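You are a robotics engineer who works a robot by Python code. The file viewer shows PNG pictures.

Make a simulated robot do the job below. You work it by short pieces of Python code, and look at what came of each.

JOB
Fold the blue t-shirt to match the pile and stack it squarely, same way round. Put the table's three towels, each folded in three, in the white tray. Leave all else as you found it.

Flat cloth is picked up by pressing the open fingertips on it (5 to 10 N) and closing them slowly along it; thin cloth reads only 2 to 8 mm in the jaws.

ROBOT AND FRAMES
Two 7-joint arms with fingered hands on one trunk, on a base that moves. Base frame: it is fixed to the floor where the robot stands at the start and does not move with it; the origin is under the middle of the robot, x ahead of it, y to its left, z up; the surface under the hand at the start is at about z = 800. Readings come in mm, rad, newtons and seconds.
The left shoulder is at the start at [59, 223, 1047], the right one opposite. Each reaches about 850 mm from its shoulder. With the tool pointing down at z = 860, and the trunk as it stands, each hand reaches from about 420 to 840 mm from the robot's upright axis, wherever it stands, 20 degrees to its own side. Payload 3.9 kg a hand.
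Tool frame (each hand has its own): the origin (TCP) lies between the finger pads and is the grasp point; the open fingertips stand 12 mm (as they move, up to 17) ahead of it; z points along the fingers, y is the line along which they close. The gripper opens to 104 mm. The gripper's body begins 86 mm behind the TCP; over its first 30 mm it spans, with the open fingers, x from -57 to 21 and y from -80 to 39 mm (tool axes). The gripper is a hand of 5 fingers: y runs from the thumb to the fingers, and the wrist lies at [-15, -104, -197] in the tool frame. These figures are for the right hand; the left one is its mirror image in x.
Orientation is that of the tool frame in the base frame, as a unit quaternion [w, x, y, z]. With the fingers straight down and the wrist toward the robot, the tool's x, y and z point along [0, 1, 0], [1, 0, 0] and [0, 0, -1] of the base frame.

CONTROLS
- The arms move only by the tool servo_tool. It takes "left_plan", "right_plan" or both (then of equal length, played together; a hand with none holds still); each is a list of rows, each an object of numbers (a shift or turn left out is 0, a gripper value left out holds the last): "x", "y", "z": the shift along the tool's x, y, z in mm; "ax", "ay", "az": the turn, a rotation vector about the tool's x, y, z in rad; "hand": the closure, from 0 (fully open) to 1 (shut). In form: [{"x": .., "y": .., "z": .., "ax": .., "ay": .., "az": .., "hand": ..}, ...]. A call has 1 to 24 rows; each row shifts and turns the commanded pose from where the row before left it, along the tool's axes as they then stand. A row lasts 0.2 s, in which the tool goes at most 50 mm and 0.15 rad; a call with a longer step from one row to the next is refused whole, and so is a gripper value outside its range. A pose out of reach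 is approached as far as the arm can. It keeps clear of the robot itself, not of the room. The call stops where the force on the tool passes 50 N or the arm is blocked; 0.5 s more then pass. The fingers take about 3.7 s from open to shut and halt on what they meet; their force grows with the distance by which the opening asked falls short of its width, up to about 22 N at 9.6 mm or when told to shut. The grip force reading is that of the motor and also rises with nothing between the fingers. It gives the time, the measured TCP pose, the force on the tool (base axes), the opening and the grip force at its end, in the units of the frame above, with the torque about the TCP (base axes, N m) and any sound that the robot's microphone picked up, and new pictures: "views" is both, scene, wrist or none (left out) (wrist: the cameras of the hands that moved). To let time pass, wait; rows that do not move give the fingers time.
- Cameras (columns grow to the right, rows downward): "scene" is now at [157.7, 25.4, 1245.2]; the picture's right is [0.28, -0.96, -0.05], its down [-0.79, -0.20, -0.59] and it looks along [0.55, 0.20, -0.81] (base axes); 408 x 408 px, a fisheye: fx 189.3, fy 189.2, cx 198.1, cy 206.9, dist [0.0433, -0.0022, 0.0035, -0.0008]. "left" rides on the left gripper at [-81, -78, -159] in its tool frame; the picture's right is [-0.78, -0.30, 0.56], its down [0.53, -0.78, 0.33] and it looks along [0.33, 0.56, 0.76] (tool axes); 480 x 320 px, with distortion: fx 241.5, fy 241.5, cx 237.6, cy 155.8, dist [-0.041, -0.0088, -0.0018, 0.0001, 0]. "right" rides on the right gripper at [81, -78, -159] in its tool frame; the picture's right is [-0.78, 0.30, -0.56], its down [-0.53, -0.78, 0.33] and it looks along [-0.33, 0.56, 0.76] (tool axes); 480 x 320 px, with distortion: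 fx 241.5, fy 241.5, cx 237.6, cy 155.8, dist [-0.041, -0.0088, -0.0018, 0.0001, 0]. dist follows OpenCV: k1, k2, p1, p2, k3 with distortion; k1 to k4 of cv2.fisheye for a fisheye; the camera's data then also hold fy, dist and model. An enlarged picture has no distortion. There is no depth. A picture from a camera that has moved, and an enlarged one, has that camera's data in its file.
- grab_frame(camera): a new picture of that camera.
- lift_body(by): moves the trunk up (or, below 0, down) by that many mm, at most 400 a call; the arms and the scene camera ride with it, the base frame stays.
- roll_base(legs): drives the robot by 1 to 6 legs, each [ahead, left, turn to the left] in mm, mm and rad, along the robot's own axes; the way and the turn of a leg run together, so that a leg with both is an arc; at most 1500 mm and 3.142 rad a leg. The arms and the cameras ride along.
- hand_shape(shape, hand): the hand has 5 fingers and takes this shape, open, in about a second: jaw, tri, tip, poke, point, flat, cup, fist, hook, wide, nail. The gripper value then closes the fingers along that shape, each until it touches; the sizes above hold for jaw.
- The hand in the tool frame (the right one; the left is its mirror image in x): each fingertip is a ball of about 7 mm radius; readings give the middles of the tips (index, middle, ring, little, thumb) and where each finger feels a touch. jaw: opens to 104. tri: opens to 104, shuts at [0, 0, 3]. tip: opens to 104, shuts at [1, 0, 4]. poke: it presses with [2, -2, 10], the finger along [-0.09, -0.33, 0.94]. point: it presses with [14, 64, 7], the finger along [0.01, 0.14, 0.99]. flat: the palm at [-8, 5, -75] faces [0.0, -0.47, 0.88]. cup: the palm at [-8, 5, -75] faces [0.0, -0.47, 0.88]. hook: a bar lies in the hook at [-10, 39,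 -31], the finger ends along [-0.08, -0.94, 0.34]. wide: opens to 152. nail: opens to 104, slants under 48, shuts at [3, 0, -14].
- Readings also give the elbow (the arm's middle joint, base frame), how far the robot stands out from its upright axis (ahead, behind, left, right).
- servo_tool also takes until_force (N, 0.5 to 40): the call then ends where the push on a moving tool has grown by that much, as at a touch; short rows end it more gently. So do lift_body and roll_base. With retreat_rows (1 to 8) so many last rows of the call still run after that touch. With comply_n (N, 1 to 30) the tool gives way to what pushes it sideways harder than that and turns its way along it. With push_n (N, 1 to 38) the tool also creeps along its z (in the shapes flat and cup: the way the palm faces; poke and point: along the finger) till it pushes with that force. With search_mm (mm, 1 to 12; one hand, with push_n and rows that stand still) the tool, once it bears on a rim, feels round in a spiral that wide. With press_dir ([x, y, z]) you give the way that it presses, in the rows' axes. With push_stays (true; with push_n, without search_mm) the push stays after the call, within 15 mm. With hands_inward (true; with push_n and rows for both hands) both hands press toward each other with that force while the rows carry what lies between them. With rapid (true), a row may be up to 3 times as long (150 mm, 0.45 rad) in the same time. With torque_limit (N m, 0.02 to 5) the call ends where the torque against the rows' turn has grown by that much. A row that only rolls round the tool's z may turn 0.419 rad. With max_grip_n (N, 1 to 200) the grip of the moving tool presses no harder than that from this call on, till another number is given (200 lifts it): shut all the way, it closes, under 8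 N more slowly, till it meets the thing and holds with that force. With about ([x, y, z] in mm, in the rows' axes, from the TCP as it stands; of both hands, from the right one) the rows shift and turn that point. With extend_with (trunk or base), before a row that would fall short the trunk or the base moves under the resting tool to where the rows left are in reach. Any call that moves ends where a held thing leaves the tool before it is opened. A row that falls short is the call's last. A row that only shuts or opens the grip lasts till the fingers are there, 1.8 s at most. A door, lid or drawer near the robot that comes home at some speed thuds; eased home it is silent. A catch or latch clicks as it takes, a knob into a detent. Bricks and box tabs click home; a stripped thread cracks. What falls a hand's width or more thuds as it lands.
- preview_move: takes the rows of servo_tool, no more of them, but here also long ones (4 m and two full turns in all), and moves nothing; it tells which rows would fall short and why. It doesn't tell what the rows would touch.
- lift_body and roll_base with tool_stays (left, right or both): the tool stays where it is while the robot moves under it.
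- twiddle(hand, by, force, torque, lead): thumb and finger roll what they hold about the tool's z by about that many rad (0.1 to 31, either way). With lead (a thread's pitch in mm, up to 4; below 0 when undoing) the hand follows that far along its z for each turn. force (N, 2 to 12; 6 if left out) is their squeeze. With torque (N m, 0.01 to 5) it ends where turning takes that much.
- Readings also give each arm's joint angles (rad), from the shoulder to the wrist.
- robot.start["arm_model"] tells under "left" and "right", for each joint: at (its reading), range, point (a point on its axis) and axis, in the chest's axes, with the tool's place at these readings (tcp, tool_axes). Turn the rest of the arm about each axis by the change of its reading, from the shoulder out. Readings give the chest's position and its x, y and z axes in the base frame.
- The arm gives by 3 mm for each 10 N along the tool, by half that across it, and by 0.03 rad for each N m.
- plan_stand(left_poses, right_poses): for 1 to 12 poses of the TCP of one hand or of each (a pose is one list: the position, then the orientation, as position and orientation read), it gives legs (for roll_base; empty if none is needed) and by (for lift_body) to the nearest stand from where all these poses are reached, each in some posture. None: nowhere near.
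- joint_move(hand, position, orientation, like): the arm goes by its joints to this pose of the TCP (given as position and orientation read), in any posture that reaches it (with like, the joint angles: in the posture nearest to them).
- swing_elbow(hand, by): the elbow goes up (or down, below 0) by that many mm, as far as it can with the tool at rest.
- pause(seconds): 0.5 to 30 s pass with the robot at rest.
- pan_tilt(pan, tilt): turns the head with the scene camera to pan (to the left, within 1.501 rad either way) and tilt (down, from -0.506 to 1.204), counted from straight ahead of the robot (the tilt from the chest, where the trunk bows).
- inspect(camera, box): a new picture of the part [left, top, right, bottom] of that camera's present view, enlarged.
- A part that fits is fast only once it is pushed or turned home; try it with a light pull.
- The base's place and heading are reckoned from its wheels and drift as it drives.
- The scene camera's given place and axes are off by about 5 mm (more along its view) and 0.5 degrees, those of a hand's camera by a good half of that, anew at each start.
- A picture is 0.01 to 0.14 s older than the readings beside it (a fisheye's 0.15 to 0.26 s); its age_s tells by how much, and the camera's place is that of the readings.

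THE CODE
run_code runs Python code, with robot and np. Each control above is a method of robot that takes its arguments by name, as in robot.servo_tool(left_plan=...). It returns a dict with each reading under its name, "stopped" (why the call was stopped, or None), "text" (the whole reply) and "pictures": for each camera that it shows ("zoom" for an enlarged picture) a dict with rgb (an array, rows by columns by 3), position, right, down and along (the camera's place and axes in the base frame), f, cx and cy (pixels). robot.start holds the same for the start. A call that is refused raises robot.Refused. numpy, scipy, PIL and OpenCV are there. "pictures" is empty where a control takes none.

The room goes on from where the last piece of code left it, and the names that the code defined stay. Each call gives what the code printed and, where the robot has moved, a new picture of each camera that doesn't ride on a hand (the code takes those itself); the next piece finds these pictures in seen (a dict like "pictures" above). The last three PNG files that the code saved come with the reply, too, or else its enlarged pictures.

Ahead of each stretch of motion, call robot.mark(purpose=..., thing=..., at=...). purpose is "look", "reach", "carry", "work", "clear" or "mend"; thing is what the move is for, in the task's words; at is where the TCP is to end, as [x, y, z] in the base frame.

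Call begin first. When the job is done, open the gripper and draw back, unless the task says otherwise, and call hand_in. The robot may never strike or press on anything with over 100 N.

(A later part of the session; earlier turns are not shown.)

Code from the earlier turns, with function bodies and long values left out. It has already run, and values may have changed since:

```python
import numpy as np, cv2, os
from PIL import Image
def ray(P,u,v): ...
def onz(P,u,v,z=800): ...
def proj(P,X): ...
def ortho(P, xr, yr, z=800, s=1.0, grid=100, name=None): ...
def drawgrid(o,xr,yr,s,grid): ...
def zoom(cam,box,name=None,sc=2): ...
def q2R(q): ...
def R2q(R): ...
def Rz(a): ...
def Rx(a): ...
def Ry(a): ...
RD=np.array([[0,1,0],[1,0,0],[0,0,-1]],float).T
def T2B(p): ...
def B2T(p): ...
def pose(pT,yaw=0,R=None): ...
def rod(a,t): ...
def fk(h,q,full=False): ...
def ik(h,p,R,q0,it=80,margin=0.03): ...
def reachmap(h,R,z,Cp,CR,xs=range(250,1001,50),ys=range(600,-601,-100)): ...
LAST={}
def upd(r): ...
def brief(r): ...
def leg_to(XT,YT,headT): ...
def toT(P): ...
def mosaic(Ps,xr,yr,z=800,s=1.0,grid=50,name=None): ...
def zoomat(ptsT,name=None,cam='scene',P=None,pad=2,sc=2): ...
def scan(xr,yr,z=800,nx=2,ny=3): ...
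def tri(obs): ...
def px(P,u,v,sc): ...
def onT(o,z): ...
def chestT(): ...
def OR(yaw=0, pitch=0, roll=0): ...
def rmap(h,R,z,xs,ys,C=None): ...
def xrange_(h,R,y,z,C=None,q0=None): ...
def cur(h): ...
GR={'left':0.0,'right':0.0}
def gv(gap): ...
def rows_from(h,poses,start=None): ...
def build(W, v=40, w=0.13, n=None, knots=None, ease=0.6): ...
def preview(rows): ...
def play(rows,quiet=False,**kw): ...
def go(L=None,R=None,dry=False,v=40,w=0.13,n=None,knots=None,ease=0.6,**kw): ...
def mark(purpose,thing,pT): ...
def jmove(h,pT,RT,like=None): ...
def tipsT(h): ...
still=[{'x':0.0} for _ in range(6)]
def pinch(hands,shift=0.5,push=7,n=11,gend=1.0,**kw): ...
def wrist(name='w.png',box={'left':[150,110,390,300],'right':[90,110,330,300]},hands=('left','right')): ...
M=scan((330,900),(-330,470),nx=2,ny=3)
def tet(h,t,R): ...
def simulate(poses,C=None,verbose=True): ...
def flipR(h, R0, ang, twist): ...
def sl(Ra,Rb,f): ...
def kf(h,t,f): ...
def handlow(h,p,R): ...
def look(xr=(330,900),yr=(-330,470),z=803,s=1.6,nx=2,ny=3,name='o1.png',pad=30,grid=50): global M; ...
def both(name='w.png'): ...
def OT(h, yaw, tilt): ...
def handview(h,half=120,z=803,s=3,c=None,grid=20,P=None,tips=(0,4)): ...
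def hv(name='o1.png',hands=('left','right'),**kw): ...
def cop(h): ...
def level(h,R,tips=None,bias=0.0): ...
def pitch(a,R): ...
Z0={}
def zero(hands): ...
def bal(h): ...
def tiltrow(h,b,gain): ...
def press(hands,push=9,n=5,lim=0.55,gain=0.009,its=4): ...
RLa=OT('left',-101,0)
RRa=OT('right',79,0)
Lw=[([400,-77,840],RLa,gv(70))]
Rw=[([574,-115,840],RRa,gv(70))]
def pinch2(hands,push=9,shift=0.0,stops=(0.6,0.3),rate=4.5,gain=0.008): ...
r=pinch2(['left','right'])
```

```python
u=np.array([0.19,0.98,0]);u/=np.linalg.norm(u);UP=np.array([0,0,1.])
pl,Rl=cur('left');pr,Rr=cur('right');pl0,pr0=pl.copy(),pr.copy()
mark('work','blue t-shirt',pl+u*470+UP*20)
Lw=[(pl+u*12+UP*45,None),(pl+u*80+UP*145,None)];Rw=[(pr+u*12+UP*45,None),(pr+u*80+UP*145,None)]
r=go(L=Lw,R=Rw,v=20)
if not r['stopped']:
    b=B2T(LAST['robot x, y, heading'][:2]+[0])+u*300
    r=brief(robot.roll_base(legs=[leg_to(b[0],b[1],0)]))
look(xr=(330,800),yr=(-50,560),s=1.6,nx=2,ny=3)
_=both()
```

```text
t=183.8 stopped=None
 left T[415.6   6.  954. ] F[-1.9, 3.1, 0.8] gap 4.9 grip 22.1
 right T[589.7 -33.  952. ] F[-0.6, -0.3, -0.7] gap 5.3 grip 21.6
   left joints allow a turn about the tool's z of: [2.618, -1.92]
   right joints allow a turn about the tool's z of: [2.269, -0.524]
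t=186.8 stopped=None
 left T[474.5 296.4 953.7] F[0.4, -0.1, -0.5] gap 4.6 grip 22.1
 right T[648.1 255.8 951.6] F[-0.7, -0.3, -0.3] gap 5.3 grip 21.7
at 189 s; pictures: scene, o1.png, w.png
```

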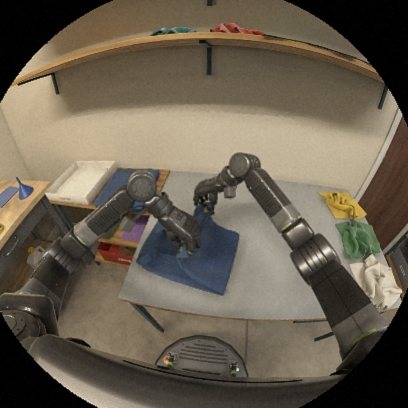

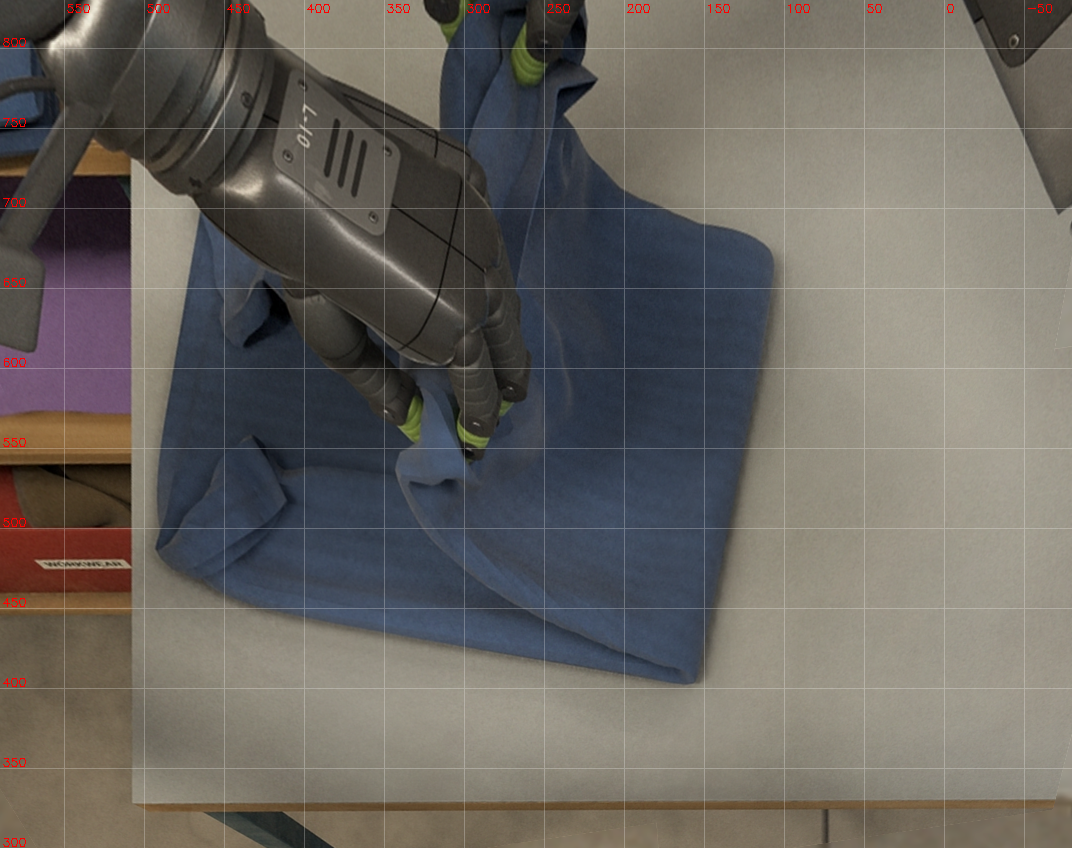

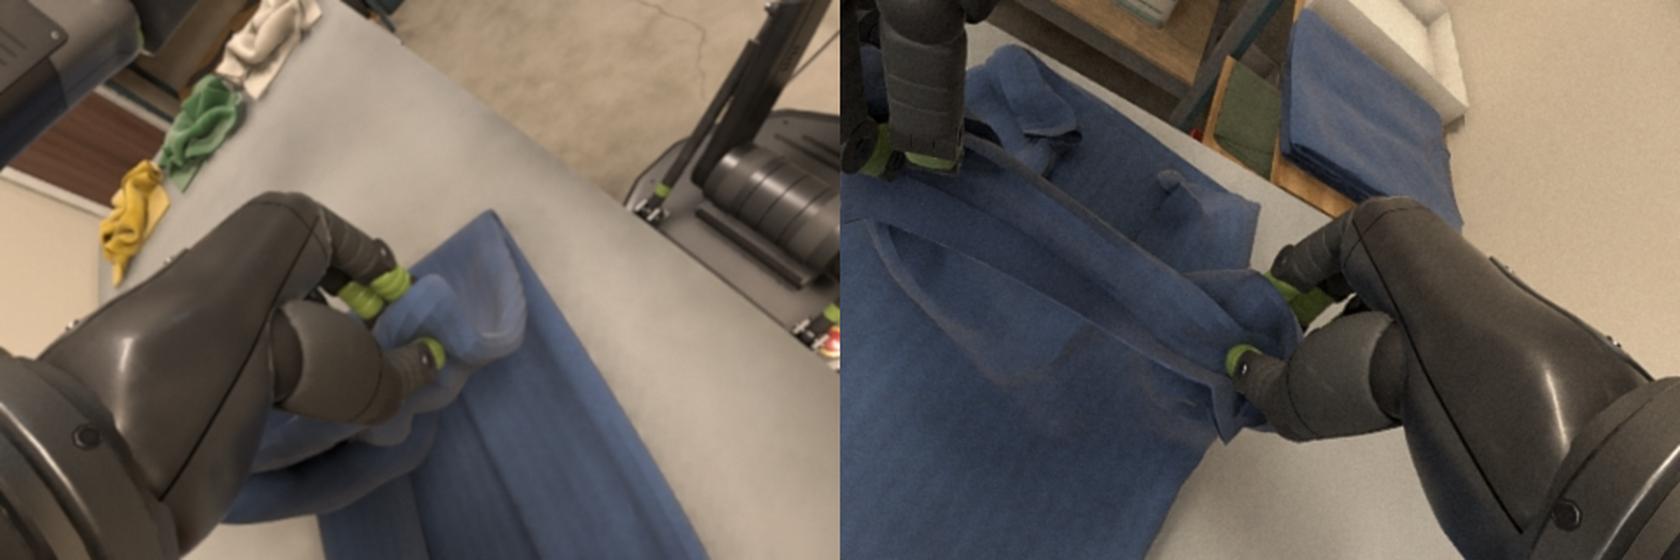

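```python
pl,Rl=cur('left');pr,Rr=cur('right')
r=go(L=[(pl+u*25-UP*75,None)],R=[(pr+u*25-UP*73,None)],v=18,quiet=True)
b=B2T(LAST['robot x, y, heading'][:2]+[0])+u*80
r=brief(robot.roll_base(legs=[leg_to(b[0],b[1],0)]))
look(xr=(330,800),yr=(50,560),s=2,nx=2,ny=2)
_=both()
```

```text
t=192.9 stopped=None
 left T[492.2 398.  879.6] F[0.3, 0.3, -0.3] gap 4.6 grip 22.1
 right T[666.2 359.9 879. ] F[-0.7, -0.4, -0.2] gap 5.3 grip 22.5
at 193 s; pictures: scene, o1.png, w.png
```

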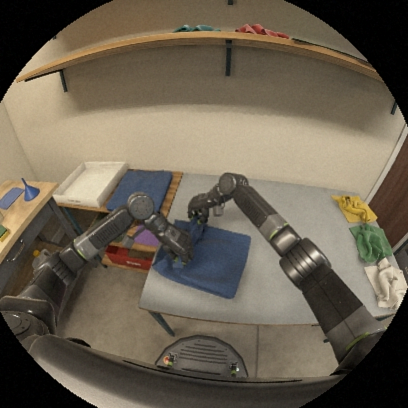

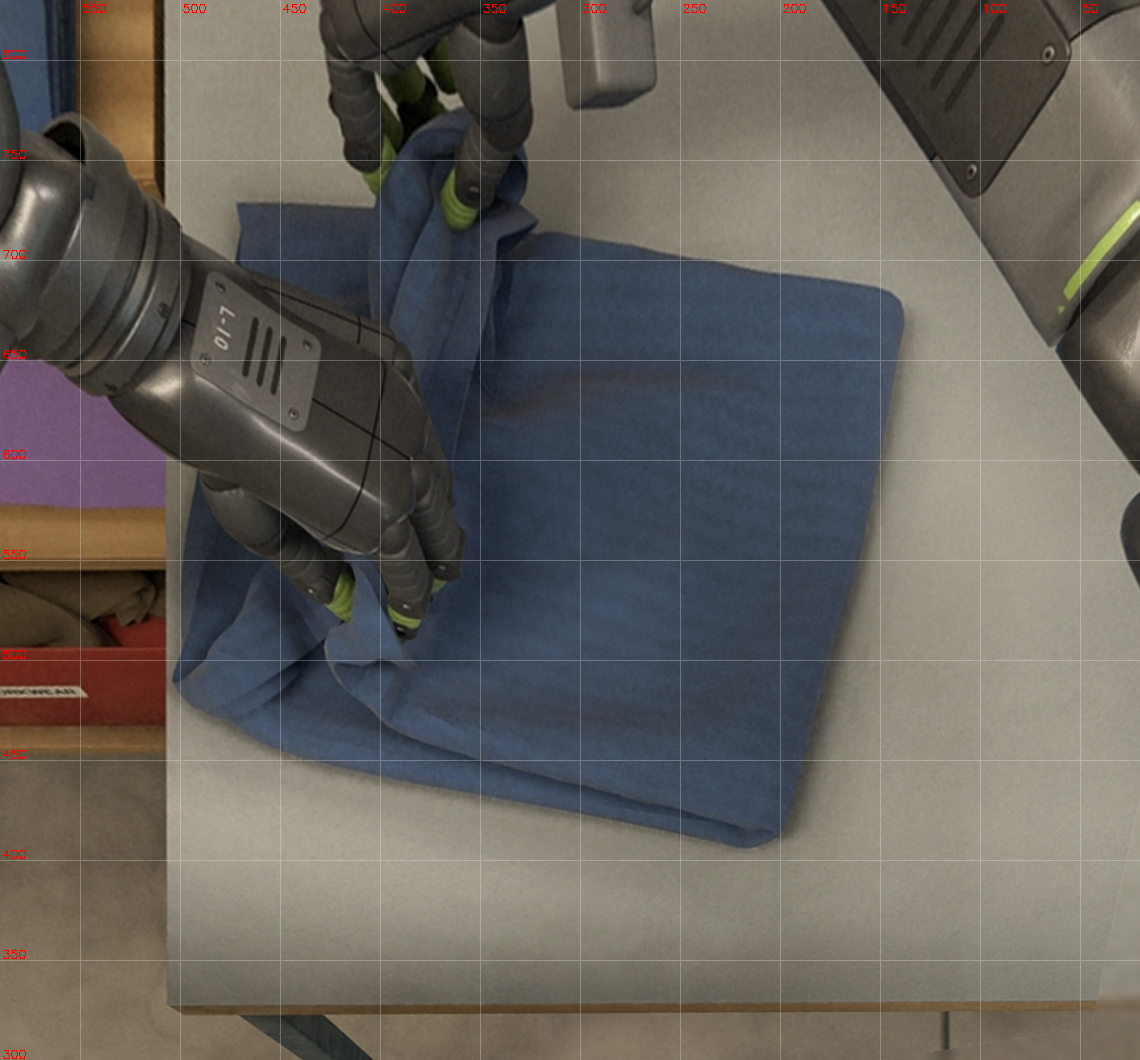

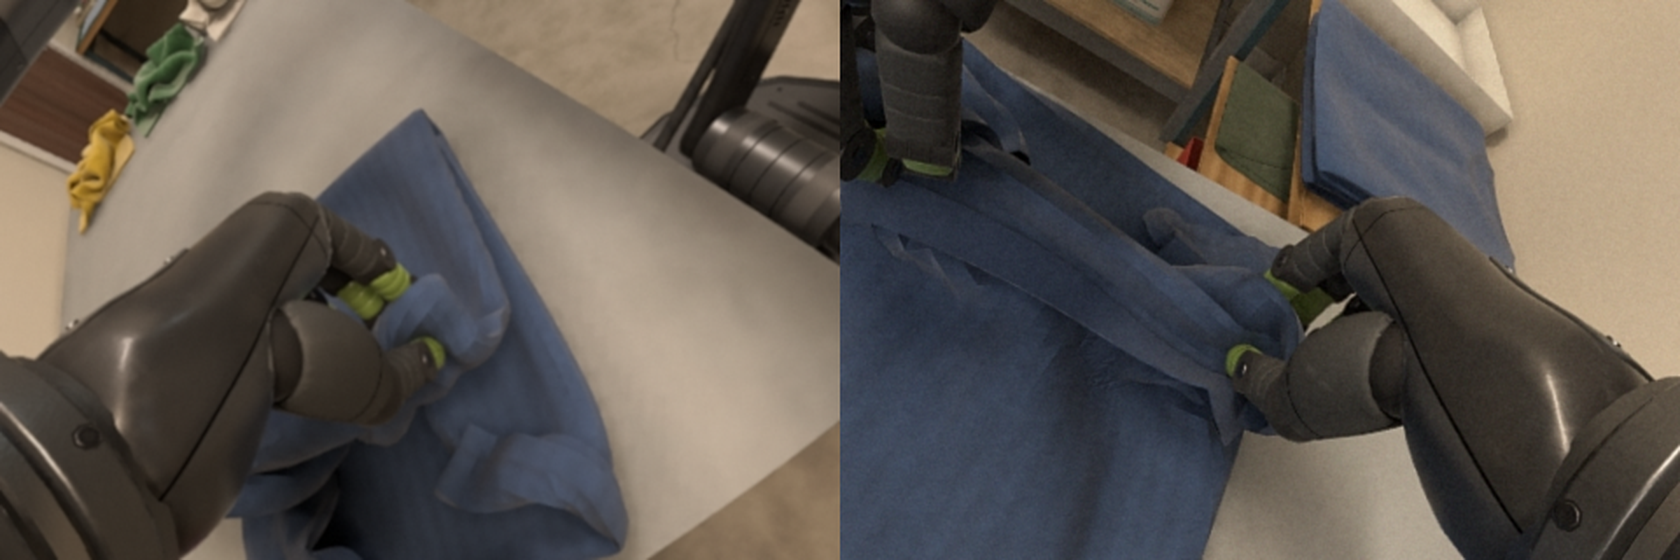

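```python
pl,Rl=cur('left');pr,Rr=cur('right')
Lw=[(pl+[-10,6,-32],None)];Rw=[(pr+[-8,16,-32],None)]
go(L=Lw+[(pl+[-8,50,30],None,gv(60))],R=Rw+[(pr+[-20,45,30],Rz(-.2)@Rr,gv(60))],dry=True)
r=go(L=Lw,R=Rw,v=12,quiet=True)
mark('clear','blue t-shirt',pl+[-8,50,30])
r=go(L=[(pl+[-10,8,-32],None,gv(35)),(pl+[-8,40,-26],None,gv(60)),(pl+[-8,55,30],None,gv(60))],R=[(pr+[-8,18,-32],None,gv(35)),(pr+[-14,44,-26],Rz(-.1)@Rr,gv(60)),(pr+[-25,45,30],Rz(-.25)@Rr,gv(60))],v=16)
look(xr=(330,800),yr=(50,560),s=2,nx=2,ny=2)
_=both()
```

```text
11 rows: every row is in reach
left fingertips at the last pose, as now bent (base frame): [[375.0, 525.0, 904.0], [392.0, 529.0, 905.0], [409.0, 533.0, 909.0], [424.0, 532.0, 921.0], [380.0, 542.0, 908.0]]
right fingertips at the last pose, as now bent (base frame): [[544.0, 542.0, 905.0], [561.0, 537.0, 905.0], [577.0, 529.0, 909.0], [592.0, 528.0, 921.0], [547.0, 526.0, 908.0]]
t=198.4 stopped=None
 left T[483.4 453.7 909.7] F[-0.1, 0.1, -0.1] gap 59.3 grip 0.2
 right T[641.1 405.4 908.9] F[-0.3, -0.1, 0.0] gap 58.1 grip 0.1
   left joints allow a turn about the tool's z of: [2.443, -2.094]
   right joints allow a turn about the tool's z of: [1.745, -0.698]
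at 199 s; pictures: scene, o1.png, w.png
```

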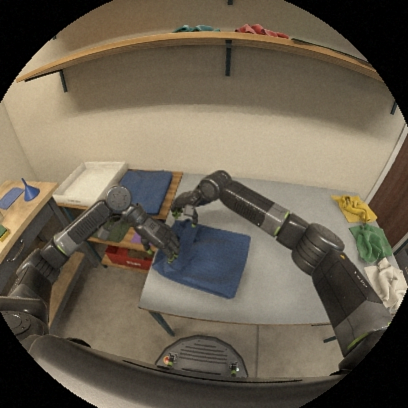

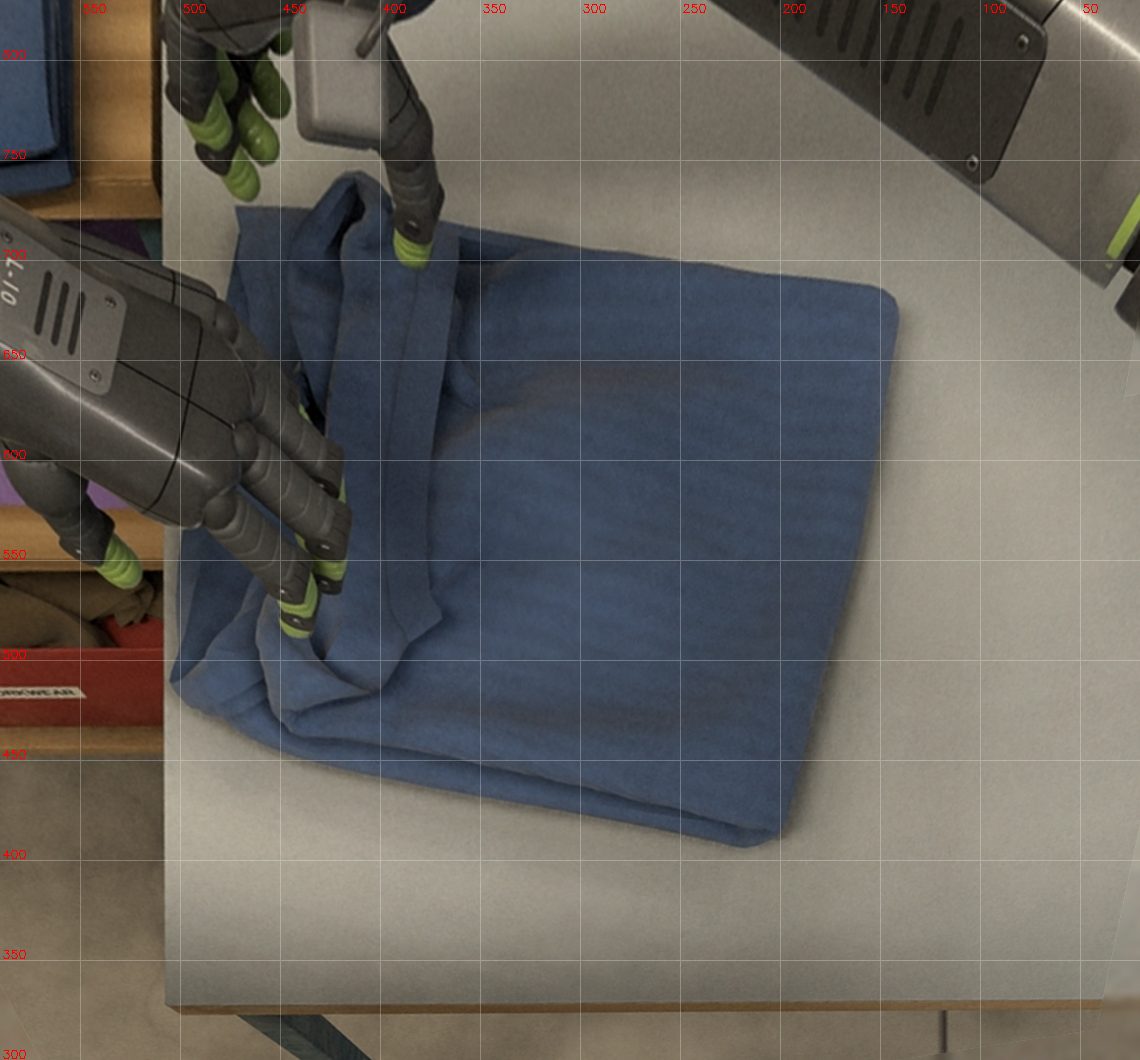

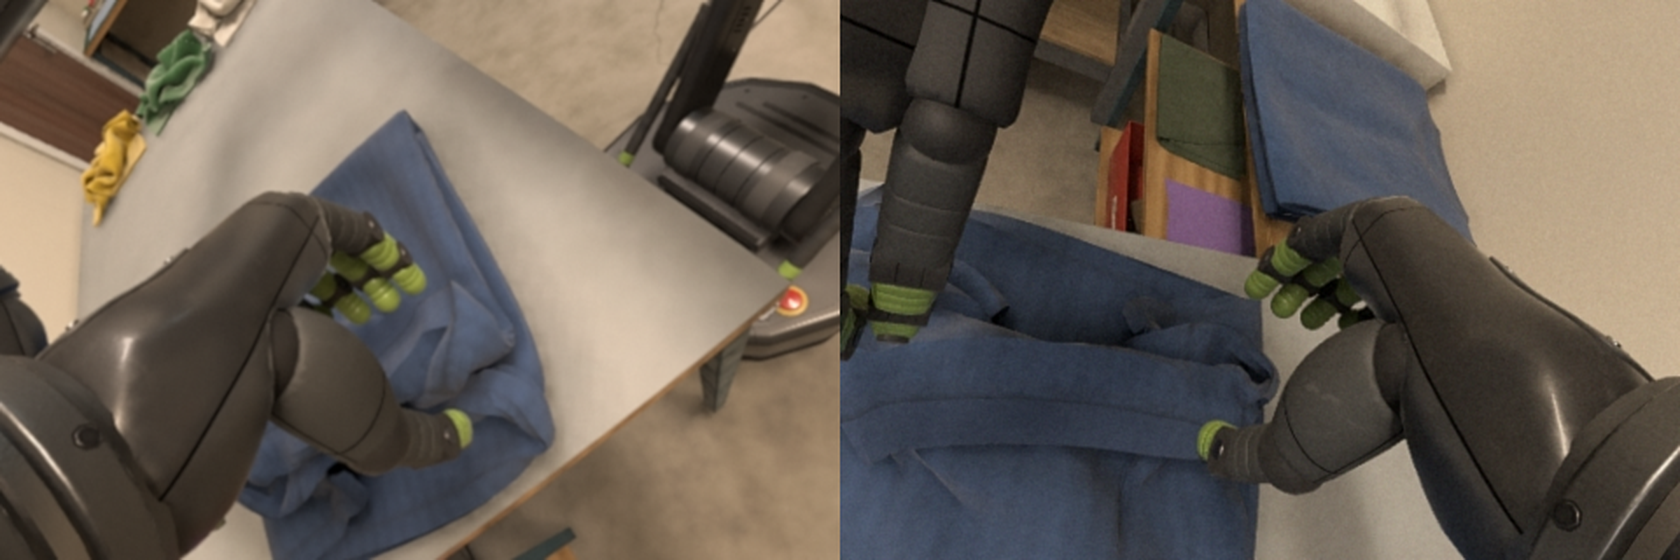

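```python
mark('reach','blue t-shirt',[572,305,825])
r=brief(robot.roll_base(legs=[leg_to(-100,290,0)]))
RLp=OT('left',12,0)
Lw=[([430,400,905],OT('left',-40,0),gv(90)),([572,312,870],RLp,gv(100))];Rw=[([400,230,930],OR(40,-10),gv(60)),([300,60,900],OR(20,-35),gv(55))]
go(L=Lw,R=Rw,dry=True)
r=go(L=Lw,R=Rw);zero(['left'])
look(xr=(330,800),yr=(50,560),s=2,nx=2,ny=2,z=810)
```

```text
t=201.1 stopped=None
 left T[278.  469.7 909. ] F[0.2, -0.3, 0.1] gap 59.3 grip 0.1
 right T[435.2 419.3 908.5] F[-0.1, -0.3, -0.1] gap 58.1 grip 0.0
18 rows: every row is in reach
left fingertips at the last pose, as now bent (base frame): [[531.0, 433.0, 866.0], [524.0, 449.0, 866.0], [518.0, 465.0, 870.0], [514.0, 479.0, 883.0], [460.0, 408.0, 867.0]]
right fingertips at the last pose, as now bent (base frame): [[306.0, 143.0, 916.0], [313.0, 128.0, 918.0], [320.0, 114.0, 926.0], [321.0, 102.0, 940.0], [257.0, 101.0, 877.0]]
t=205.8 stopped=None
 left T[571.3 312.2 870.3] F[0.0, -0.1, 0.1] gap 97.3 grip 0.0
 right T[299.7  58.  900.2] F[0.0, -0.1, -0.1] gap 55.1 grip 0.0
   left joints allow a turn about the tool's z of: [1.047, -0.349]
   right joints allow a turn about the tool's z of: [2.269, -0.698]
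at 206 s; pictures: scene, o1.png
```

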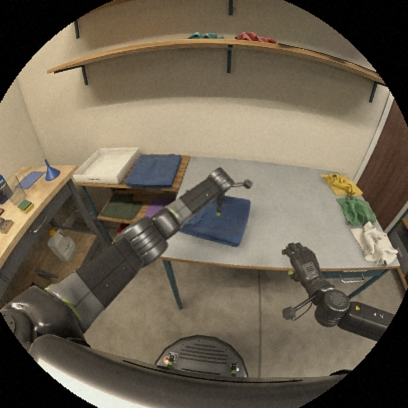

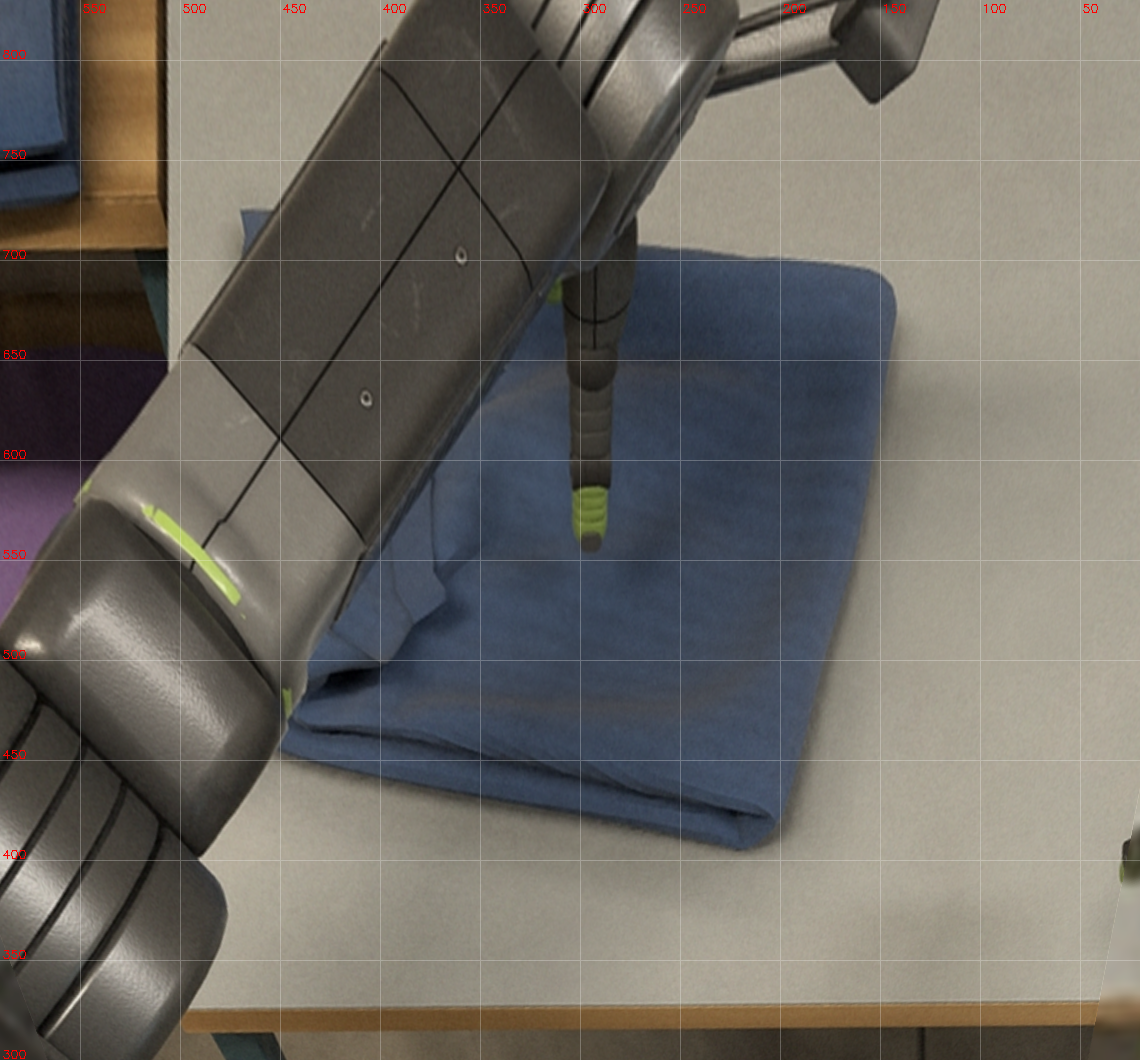

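```python
mark('work','blue t-shirt',[570,292,822])
r=go(L=[([570,292,836],RLp)],v=15,quiet=True)
press(['left'],push=6,lim=0.6,gain=0.02)
brief(r)
a=robot.grab_frame(camera='left')['pictures']['left'];Image.fromarray(a['rgb']).resize((960,640),Image.LANCZOS).save('w.png')
```

```text
balance {'left': [0.63, 4.7]} {'left': 818.9}
balance {'left': [0.46, 5.7]} {'left': 818.4}
t=206.9 stopped=None
 left T[570.  292.  835.8] F[0.2, 0.0, 0.2] gap 97.3 grip 0.1
 right T[299.7  58.  900.4] F[-0.3, -0.5, -0.4] gap 55.1 grip 0.1
   left joints allow a turn about the tool's z of: [0.873, -0.175]
at 213 s; pictures: scene, w.png
```

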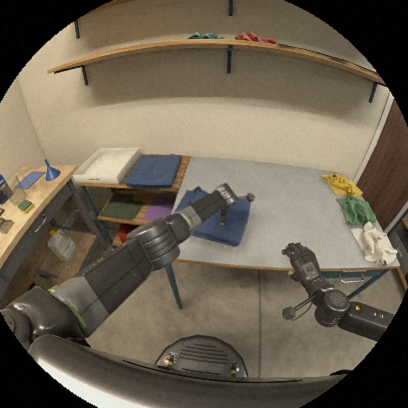

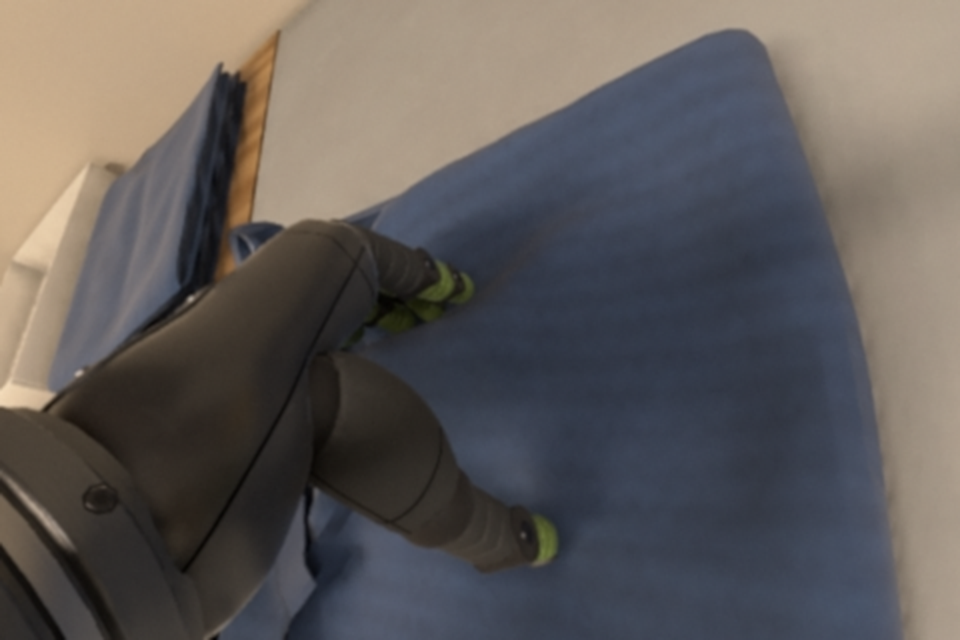

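```python
pl,Rl=cur('left')
Lw=[([520,285,pl[2]],Rz(np.radians(-42))@Rl),([455,288,pl[2]],Rz(np.radians(-78))@Rl)]
go(L=Lw,dry=True,w=0.09)
mark('work','blue t-shirt',[410,290,818])
r=go(L=Lw,v=15,w=0.085,push_n=5)
look(xr=(270,720),yr=(80,520),s=2,nx=2,ny=2,z=810)
```

```text
18 rows: every row is in reach
left fingertips at the last pose, as now bent (base frame): [[412.0, 330.0, 809.0], [428.0, 337.0, 810.0], [443.0, 345.0, 814.0], [454.0, 356.0, 832.0], [354.0, 420.0, 811.0]]
t=220.4 stopped=None
 left T[455.5 287.2 818.8] F[1.5, -0.1, 5.0] gap 90.8 grip 0.0
 right T[299.1  58.1 900.5] F[-0.2, -0.4, -0.2] gap 55.1 grip 0.0
   left joints allow a turn about the tool's z of: [0.698, -2.269]
at 224 s; pictures: scene, o1.png
```

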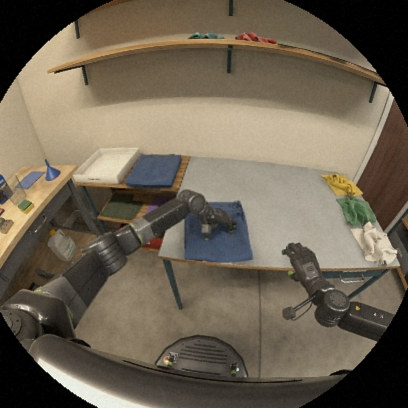

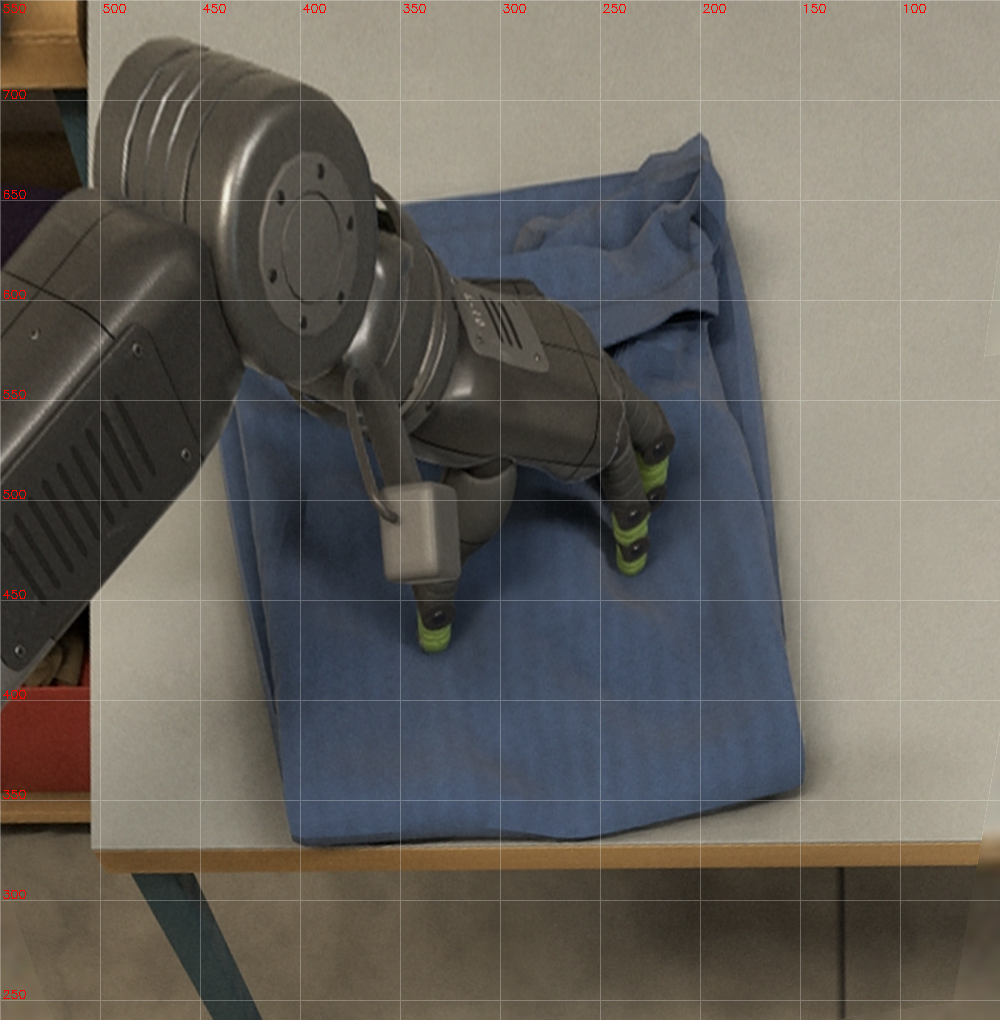

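```python
pl,Rl=cur('left')
r=go(L=[([403,285,pl[2]],Rz(np.radians(-9))@Rl)],v=12,w=0.05,push_n=5)
mark('reach','blue t-shirt',[260,400,830])
pl,Rl=cur('left')
def OE(h,yaw=15,pitch=-60):
    s=1 if h=='right' else -1
    return Rz(np.radians(s*yaw))@Ry(np.radians(pitch))@RD
Lw=[(pl+[0,0,45],None),([310,390,890],sl(Rl,OE('left'),.55),gv(70)),([235,395,850],OE('left'),gv(60))]
Rw=[([290,80,895],None),([260,130,875],sl(cur('right')[1],OE('right'),.55),gv(60)),([235,175,850],OE('right'),gv(60))]
go(L=Lw,R=Rw,dry=True)
rows,poses,_=build({'left':Lw,'right':Rw});simulate(poses)
look(xr=(250,720),yr=(80,520),s=2,nx=2,ny=2,z=810)
```

```text
t=227.3 stopped=None
 left T[402.8 285.5 818.9] F[1.8, 0.0, 4.9] gap 90.1 grip 0.1
 right T[299.2  58.  900.4] F[-0.2, -0.5, -0.3] gap 55.1 grip 0.1
   left joints allow a turn about the tool's z of: [1.047, -2.443]
14 rows: every row is in reach
left fingertips at the last pose, as now bent (base frame): [[177.0, 428.0, 887.0], [181.0, 444.0, 895.0], [179.0, 461.0, 898.0], [164.0, 477.0, 906.0], [123.0, 434.0, 800.0]]
right fingertips at the last pose, as now bent (base frame): [[210.0, 236.0, 878.0], [218.0, 220.0, 878.0], [223.0, 204.0, 880.0], [221.0, 187.0, 887.0], [181.0, 214.0, 818.0]]
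left max err 0.2 0.000 min elbow z 926 min wrist z 858 end elbow [-263.  533.  934.] end wrist [ 23. 467. 858.] q [-0.61  0.07 -0.2   2.01 -0.18  0.31  0.12]
right max err 0.2 0.001 min elbow z 963 min wrist z 858 end elbow [-102. -152.  963.] end wrist [ 23. 103. 858.] q [-0.07  0.78 -1.08  2.02 -1.68 -0.95  2.03]
at 231 s; pictures: scene, o1.png
```

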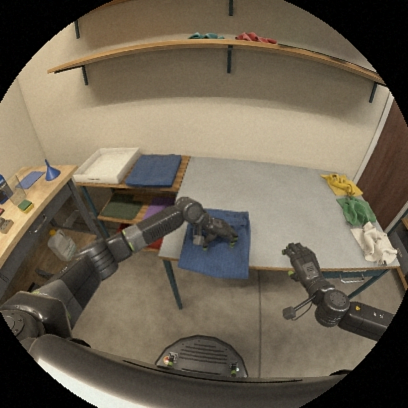

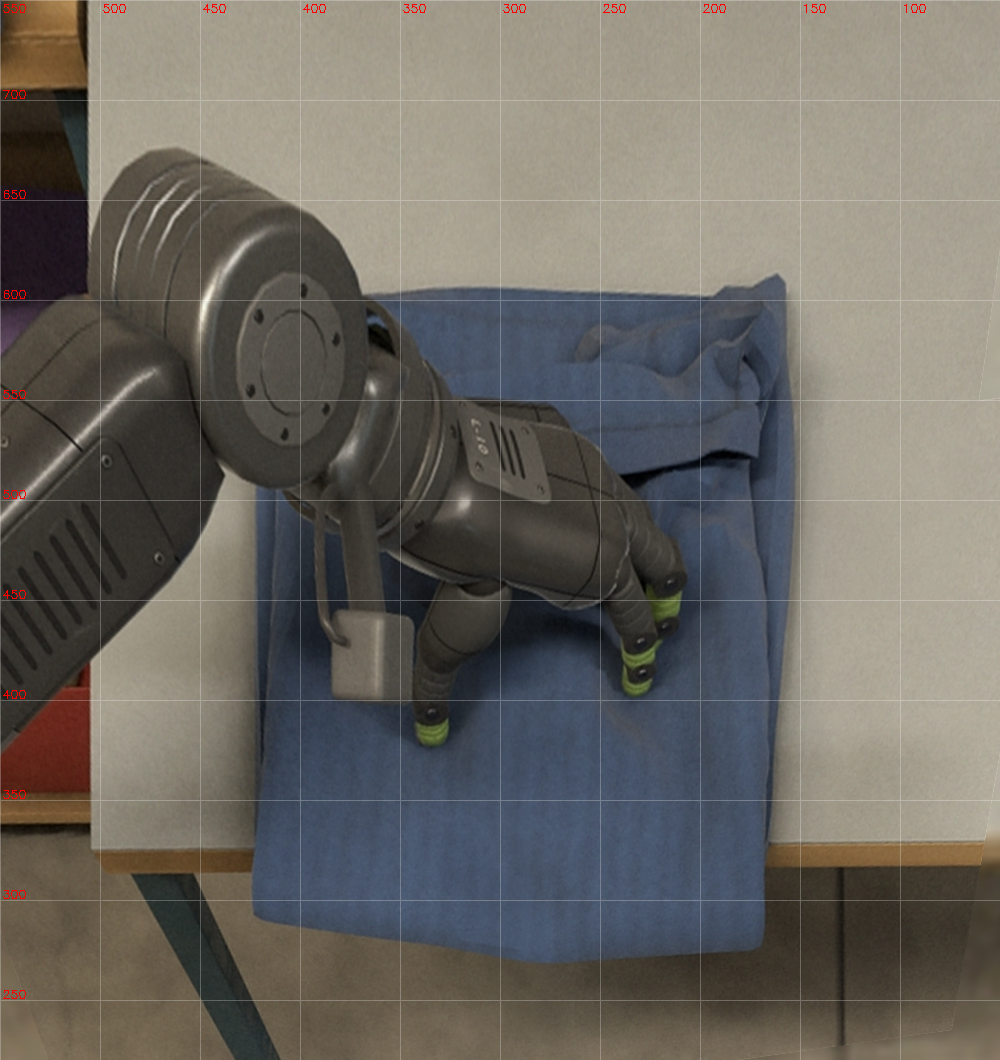

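```python
EL=OE('left',15,-63);ER=OE('right',15,-63)
Lw=[(pl+[0,0,45],None),([310,380,890],sl(Rl,EL,.55),gv(75)),([245,372,850],sl(Rl,EL,.9),gv(64)),([248,372,812],EL,gv(64))]
Rw=[([290,80,895],None),([265,130,875],sl(cur('right')[1],ER,.55),gv(64)),([240,185,840],sl(cur('right')[1],ER,.9),gv(64)),([240,215,812],ER,gv(64))]
go(L=Lw,R=Rw,dry=True)
r=go(L=Lw,R=Rw)
PLa,PRa=both()
look(xr=(250,720),yr=(80,520),s=2,nx=2,ny=2,z=810)
```

```text
15 rows: every row is in reach
left fingertips at the last pose, as now bent (base frame): [[192.0, 408.0, 851.0], [196.0, 425.0, 859.0], [194.0, 442.0, 861.0], [178.0, 458.0, 868.0], [143.0, 416.0, 761.0]]
right fingertips at the last pose, as now bent (base frame): [[205.0, 275.0, 841.0], [213.0, 260.0, 841.0], [218.0, 243.0, 842.0], [215.0, 226.0, 850.0], [179.0, 255.0, 779.0]]
t=238.4 stopped=None
 left T[246.  373.  810.4] F[0.0, 1.0, 0.1] gap 64.2 grip 0.1
 right T[241.  215.7 811.3] F[-0.4, -0.3, -0.8] gap 62.7 grip 0.1
   left joints allow a turn about the tool's z of: [4.538, -0.175]
   right joints allow a turn about the tool's z of: [1.396, -1.222]
at 238 s; pictures: scene, w.png, o1.png
```

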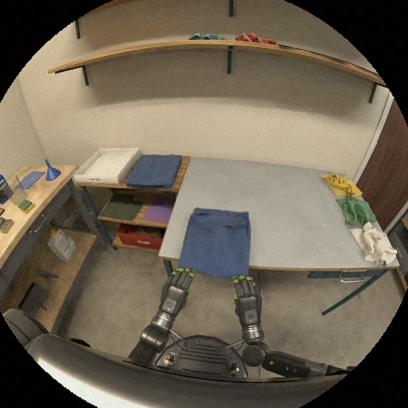

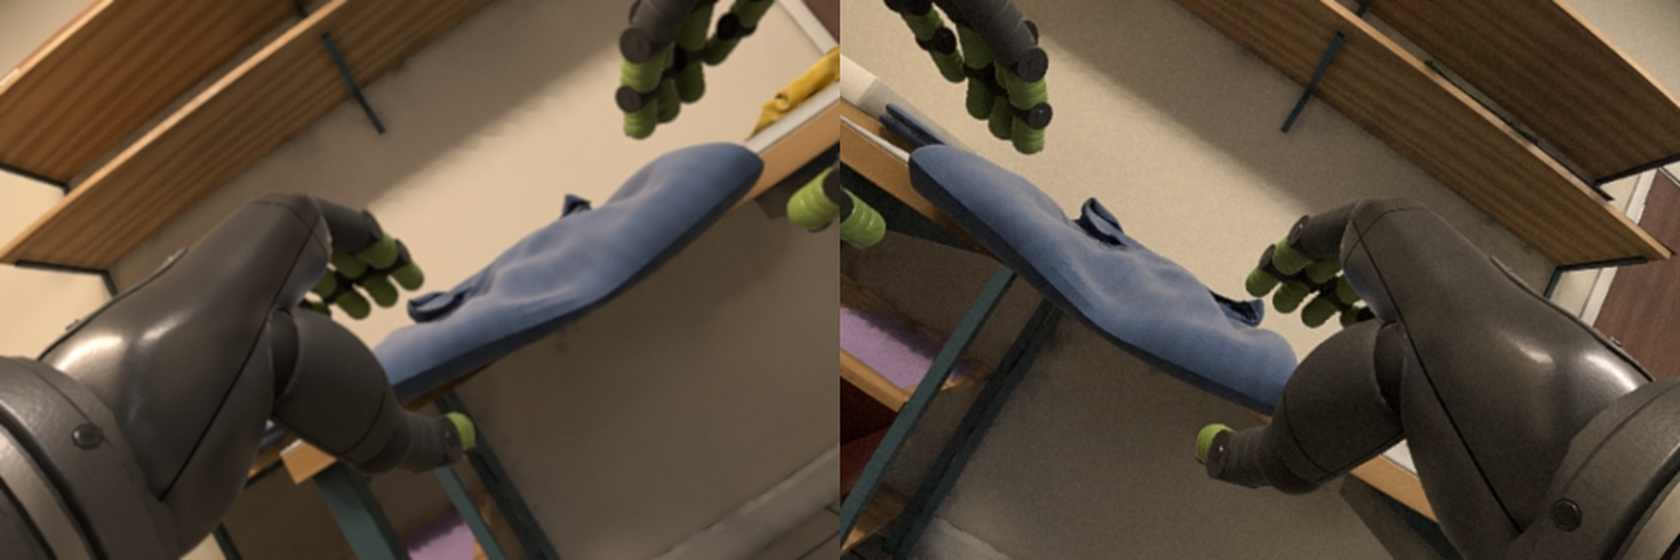

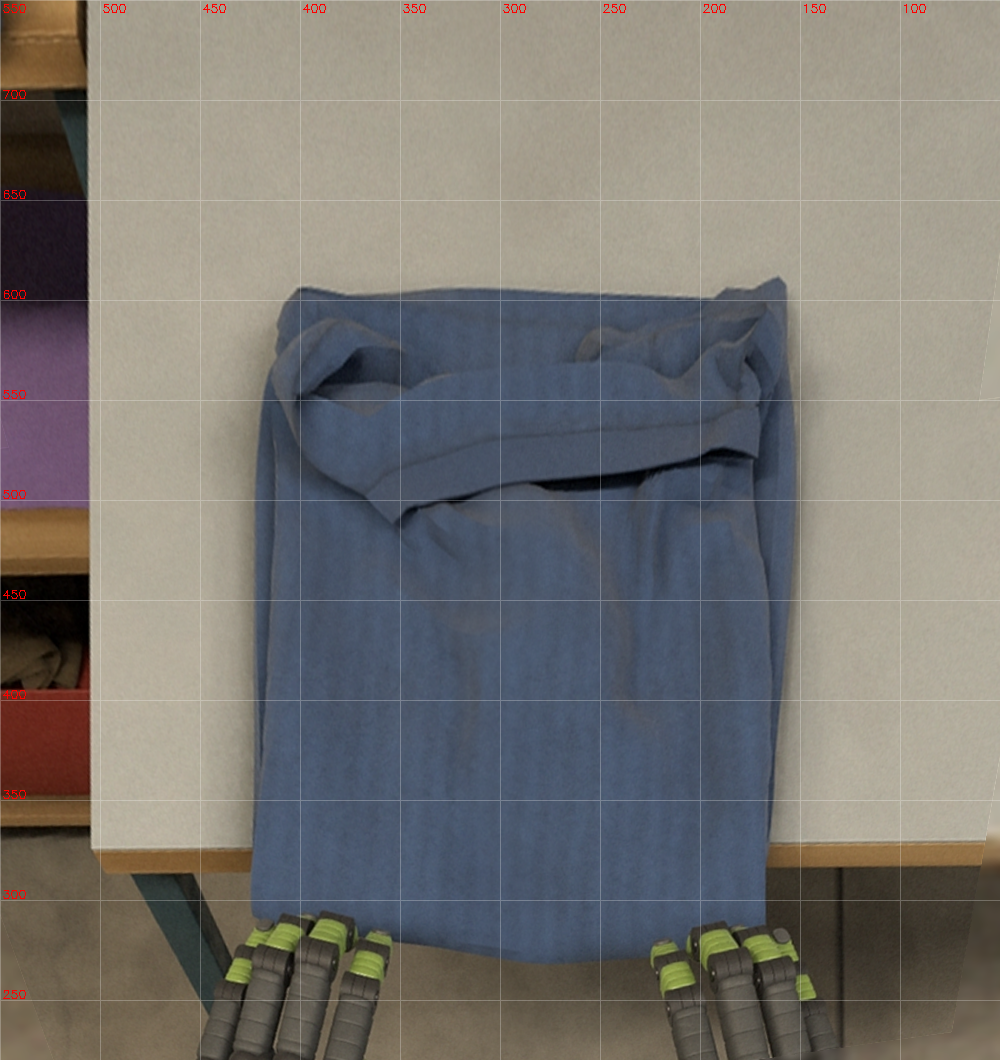

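```python
PS=M[0]
def fromT(P,pT):
    u_,v_=proj(toT(P),np.array(pT,float));return (P,float(u_),float(v_))
print(tri([px(PLa,758,160,1.75),fromT(PS,[277,168,810])]),tri([px(PRa,912-840,165,1.75),fromT(PS,[292,423,810])]),tri([px(PLa,282,452,1.75),fromT(PS,[326,504,810])]))
mark('reach','blue t-shirt',[311,378,810])
r=go(L=[([311,380,811],EL)],R=[([304,210,811],ER)],v=14)
_=both()
```

```text
(array([285.3, 169.1, 799. ]), [4.6, 4.6]) (array([297.7, 424.5, 799.8]), [0.6, 0.6]) (array([331.8, 506.3, 800.6]), [0.9, 0.9])
t=240.8 stopped=None
 left T[313.  379.9 810.3] F[0.0, 0.5, 0.0] gap 64.2 grip 0.0
 right T[303.7 209.9 811.2] F[-0.3, -0.2, -0.3] gap 62.7 grip 0.1
   left joints allow a turn about the tool's z of: [4.887, -0.175]
   right joints allow a turn about the tool's z of: [1.92, -4.887]
at 241 s; pictures: scene, w.png
```

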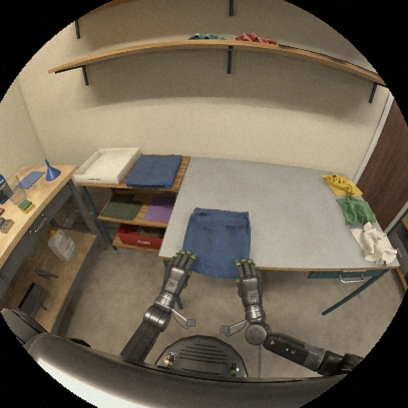

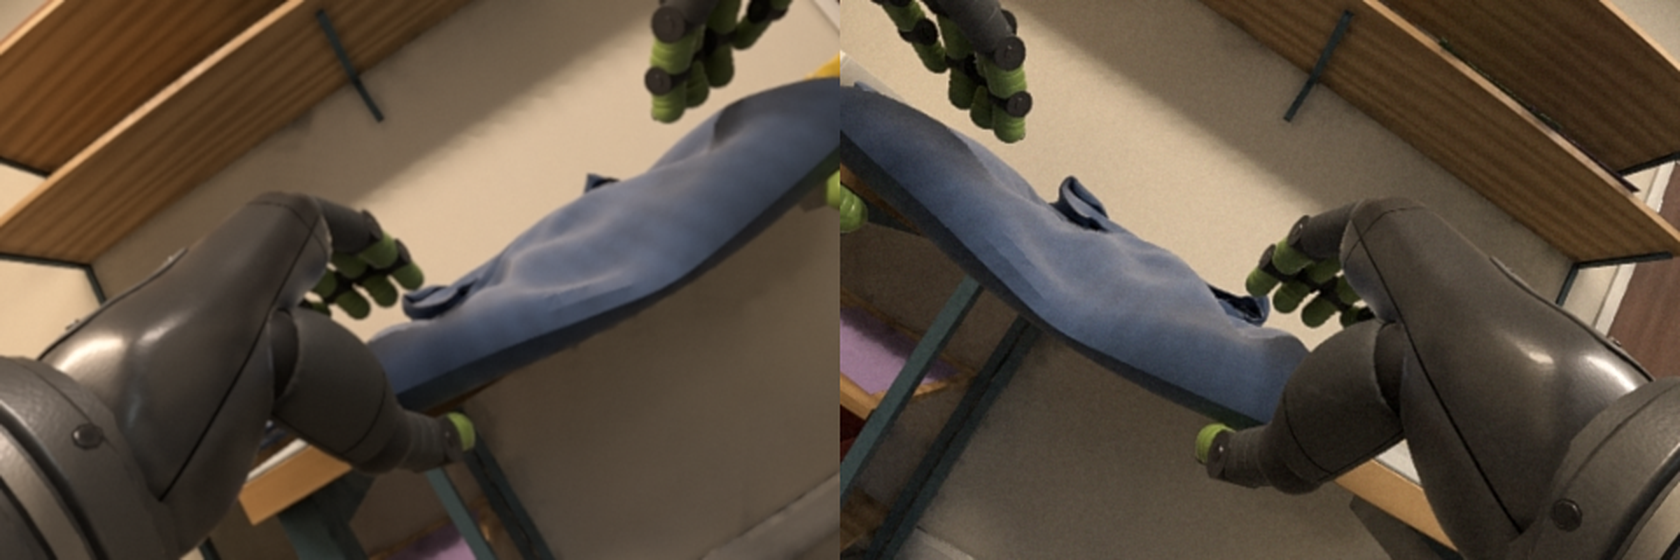

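```python
r=go(L=[([318,380,805],EL,gv(50)),([318,380,806],EL,1.0)],R=[([314,210,805],ER,gv(50)),([314,210,806],ER,1.0)],knots=[0,4,14],ease=0,quiet=True)
r=brief(robot.servo_tool(left_plan=[dict(hand=1.0)]*2,right_plan=[dict(hand=1.0)]*2))
_=both()
Z=zoomat([[250,150,803],[250,440,803],[400,150,830],[400,440,830]],'z1.png',sc=2.2)
```

```text
t=245.8 stopped=None
 left T[318.2 379.6 807.5] F[0.1, 0.2, 3.7] gap 9.1 grip 22.1
 right T[313.8 210.2 805.8] F[-1.3, -0.3, 1.1] gap 12.2 grip 22.2
   left joints allow a turn about the tool's z of: [4.887, -0.175]
   right joints allow a turn about the tool's z of: [2.094, -4.887]
at 246 s; pictures: scene, w.png, z1.png
```

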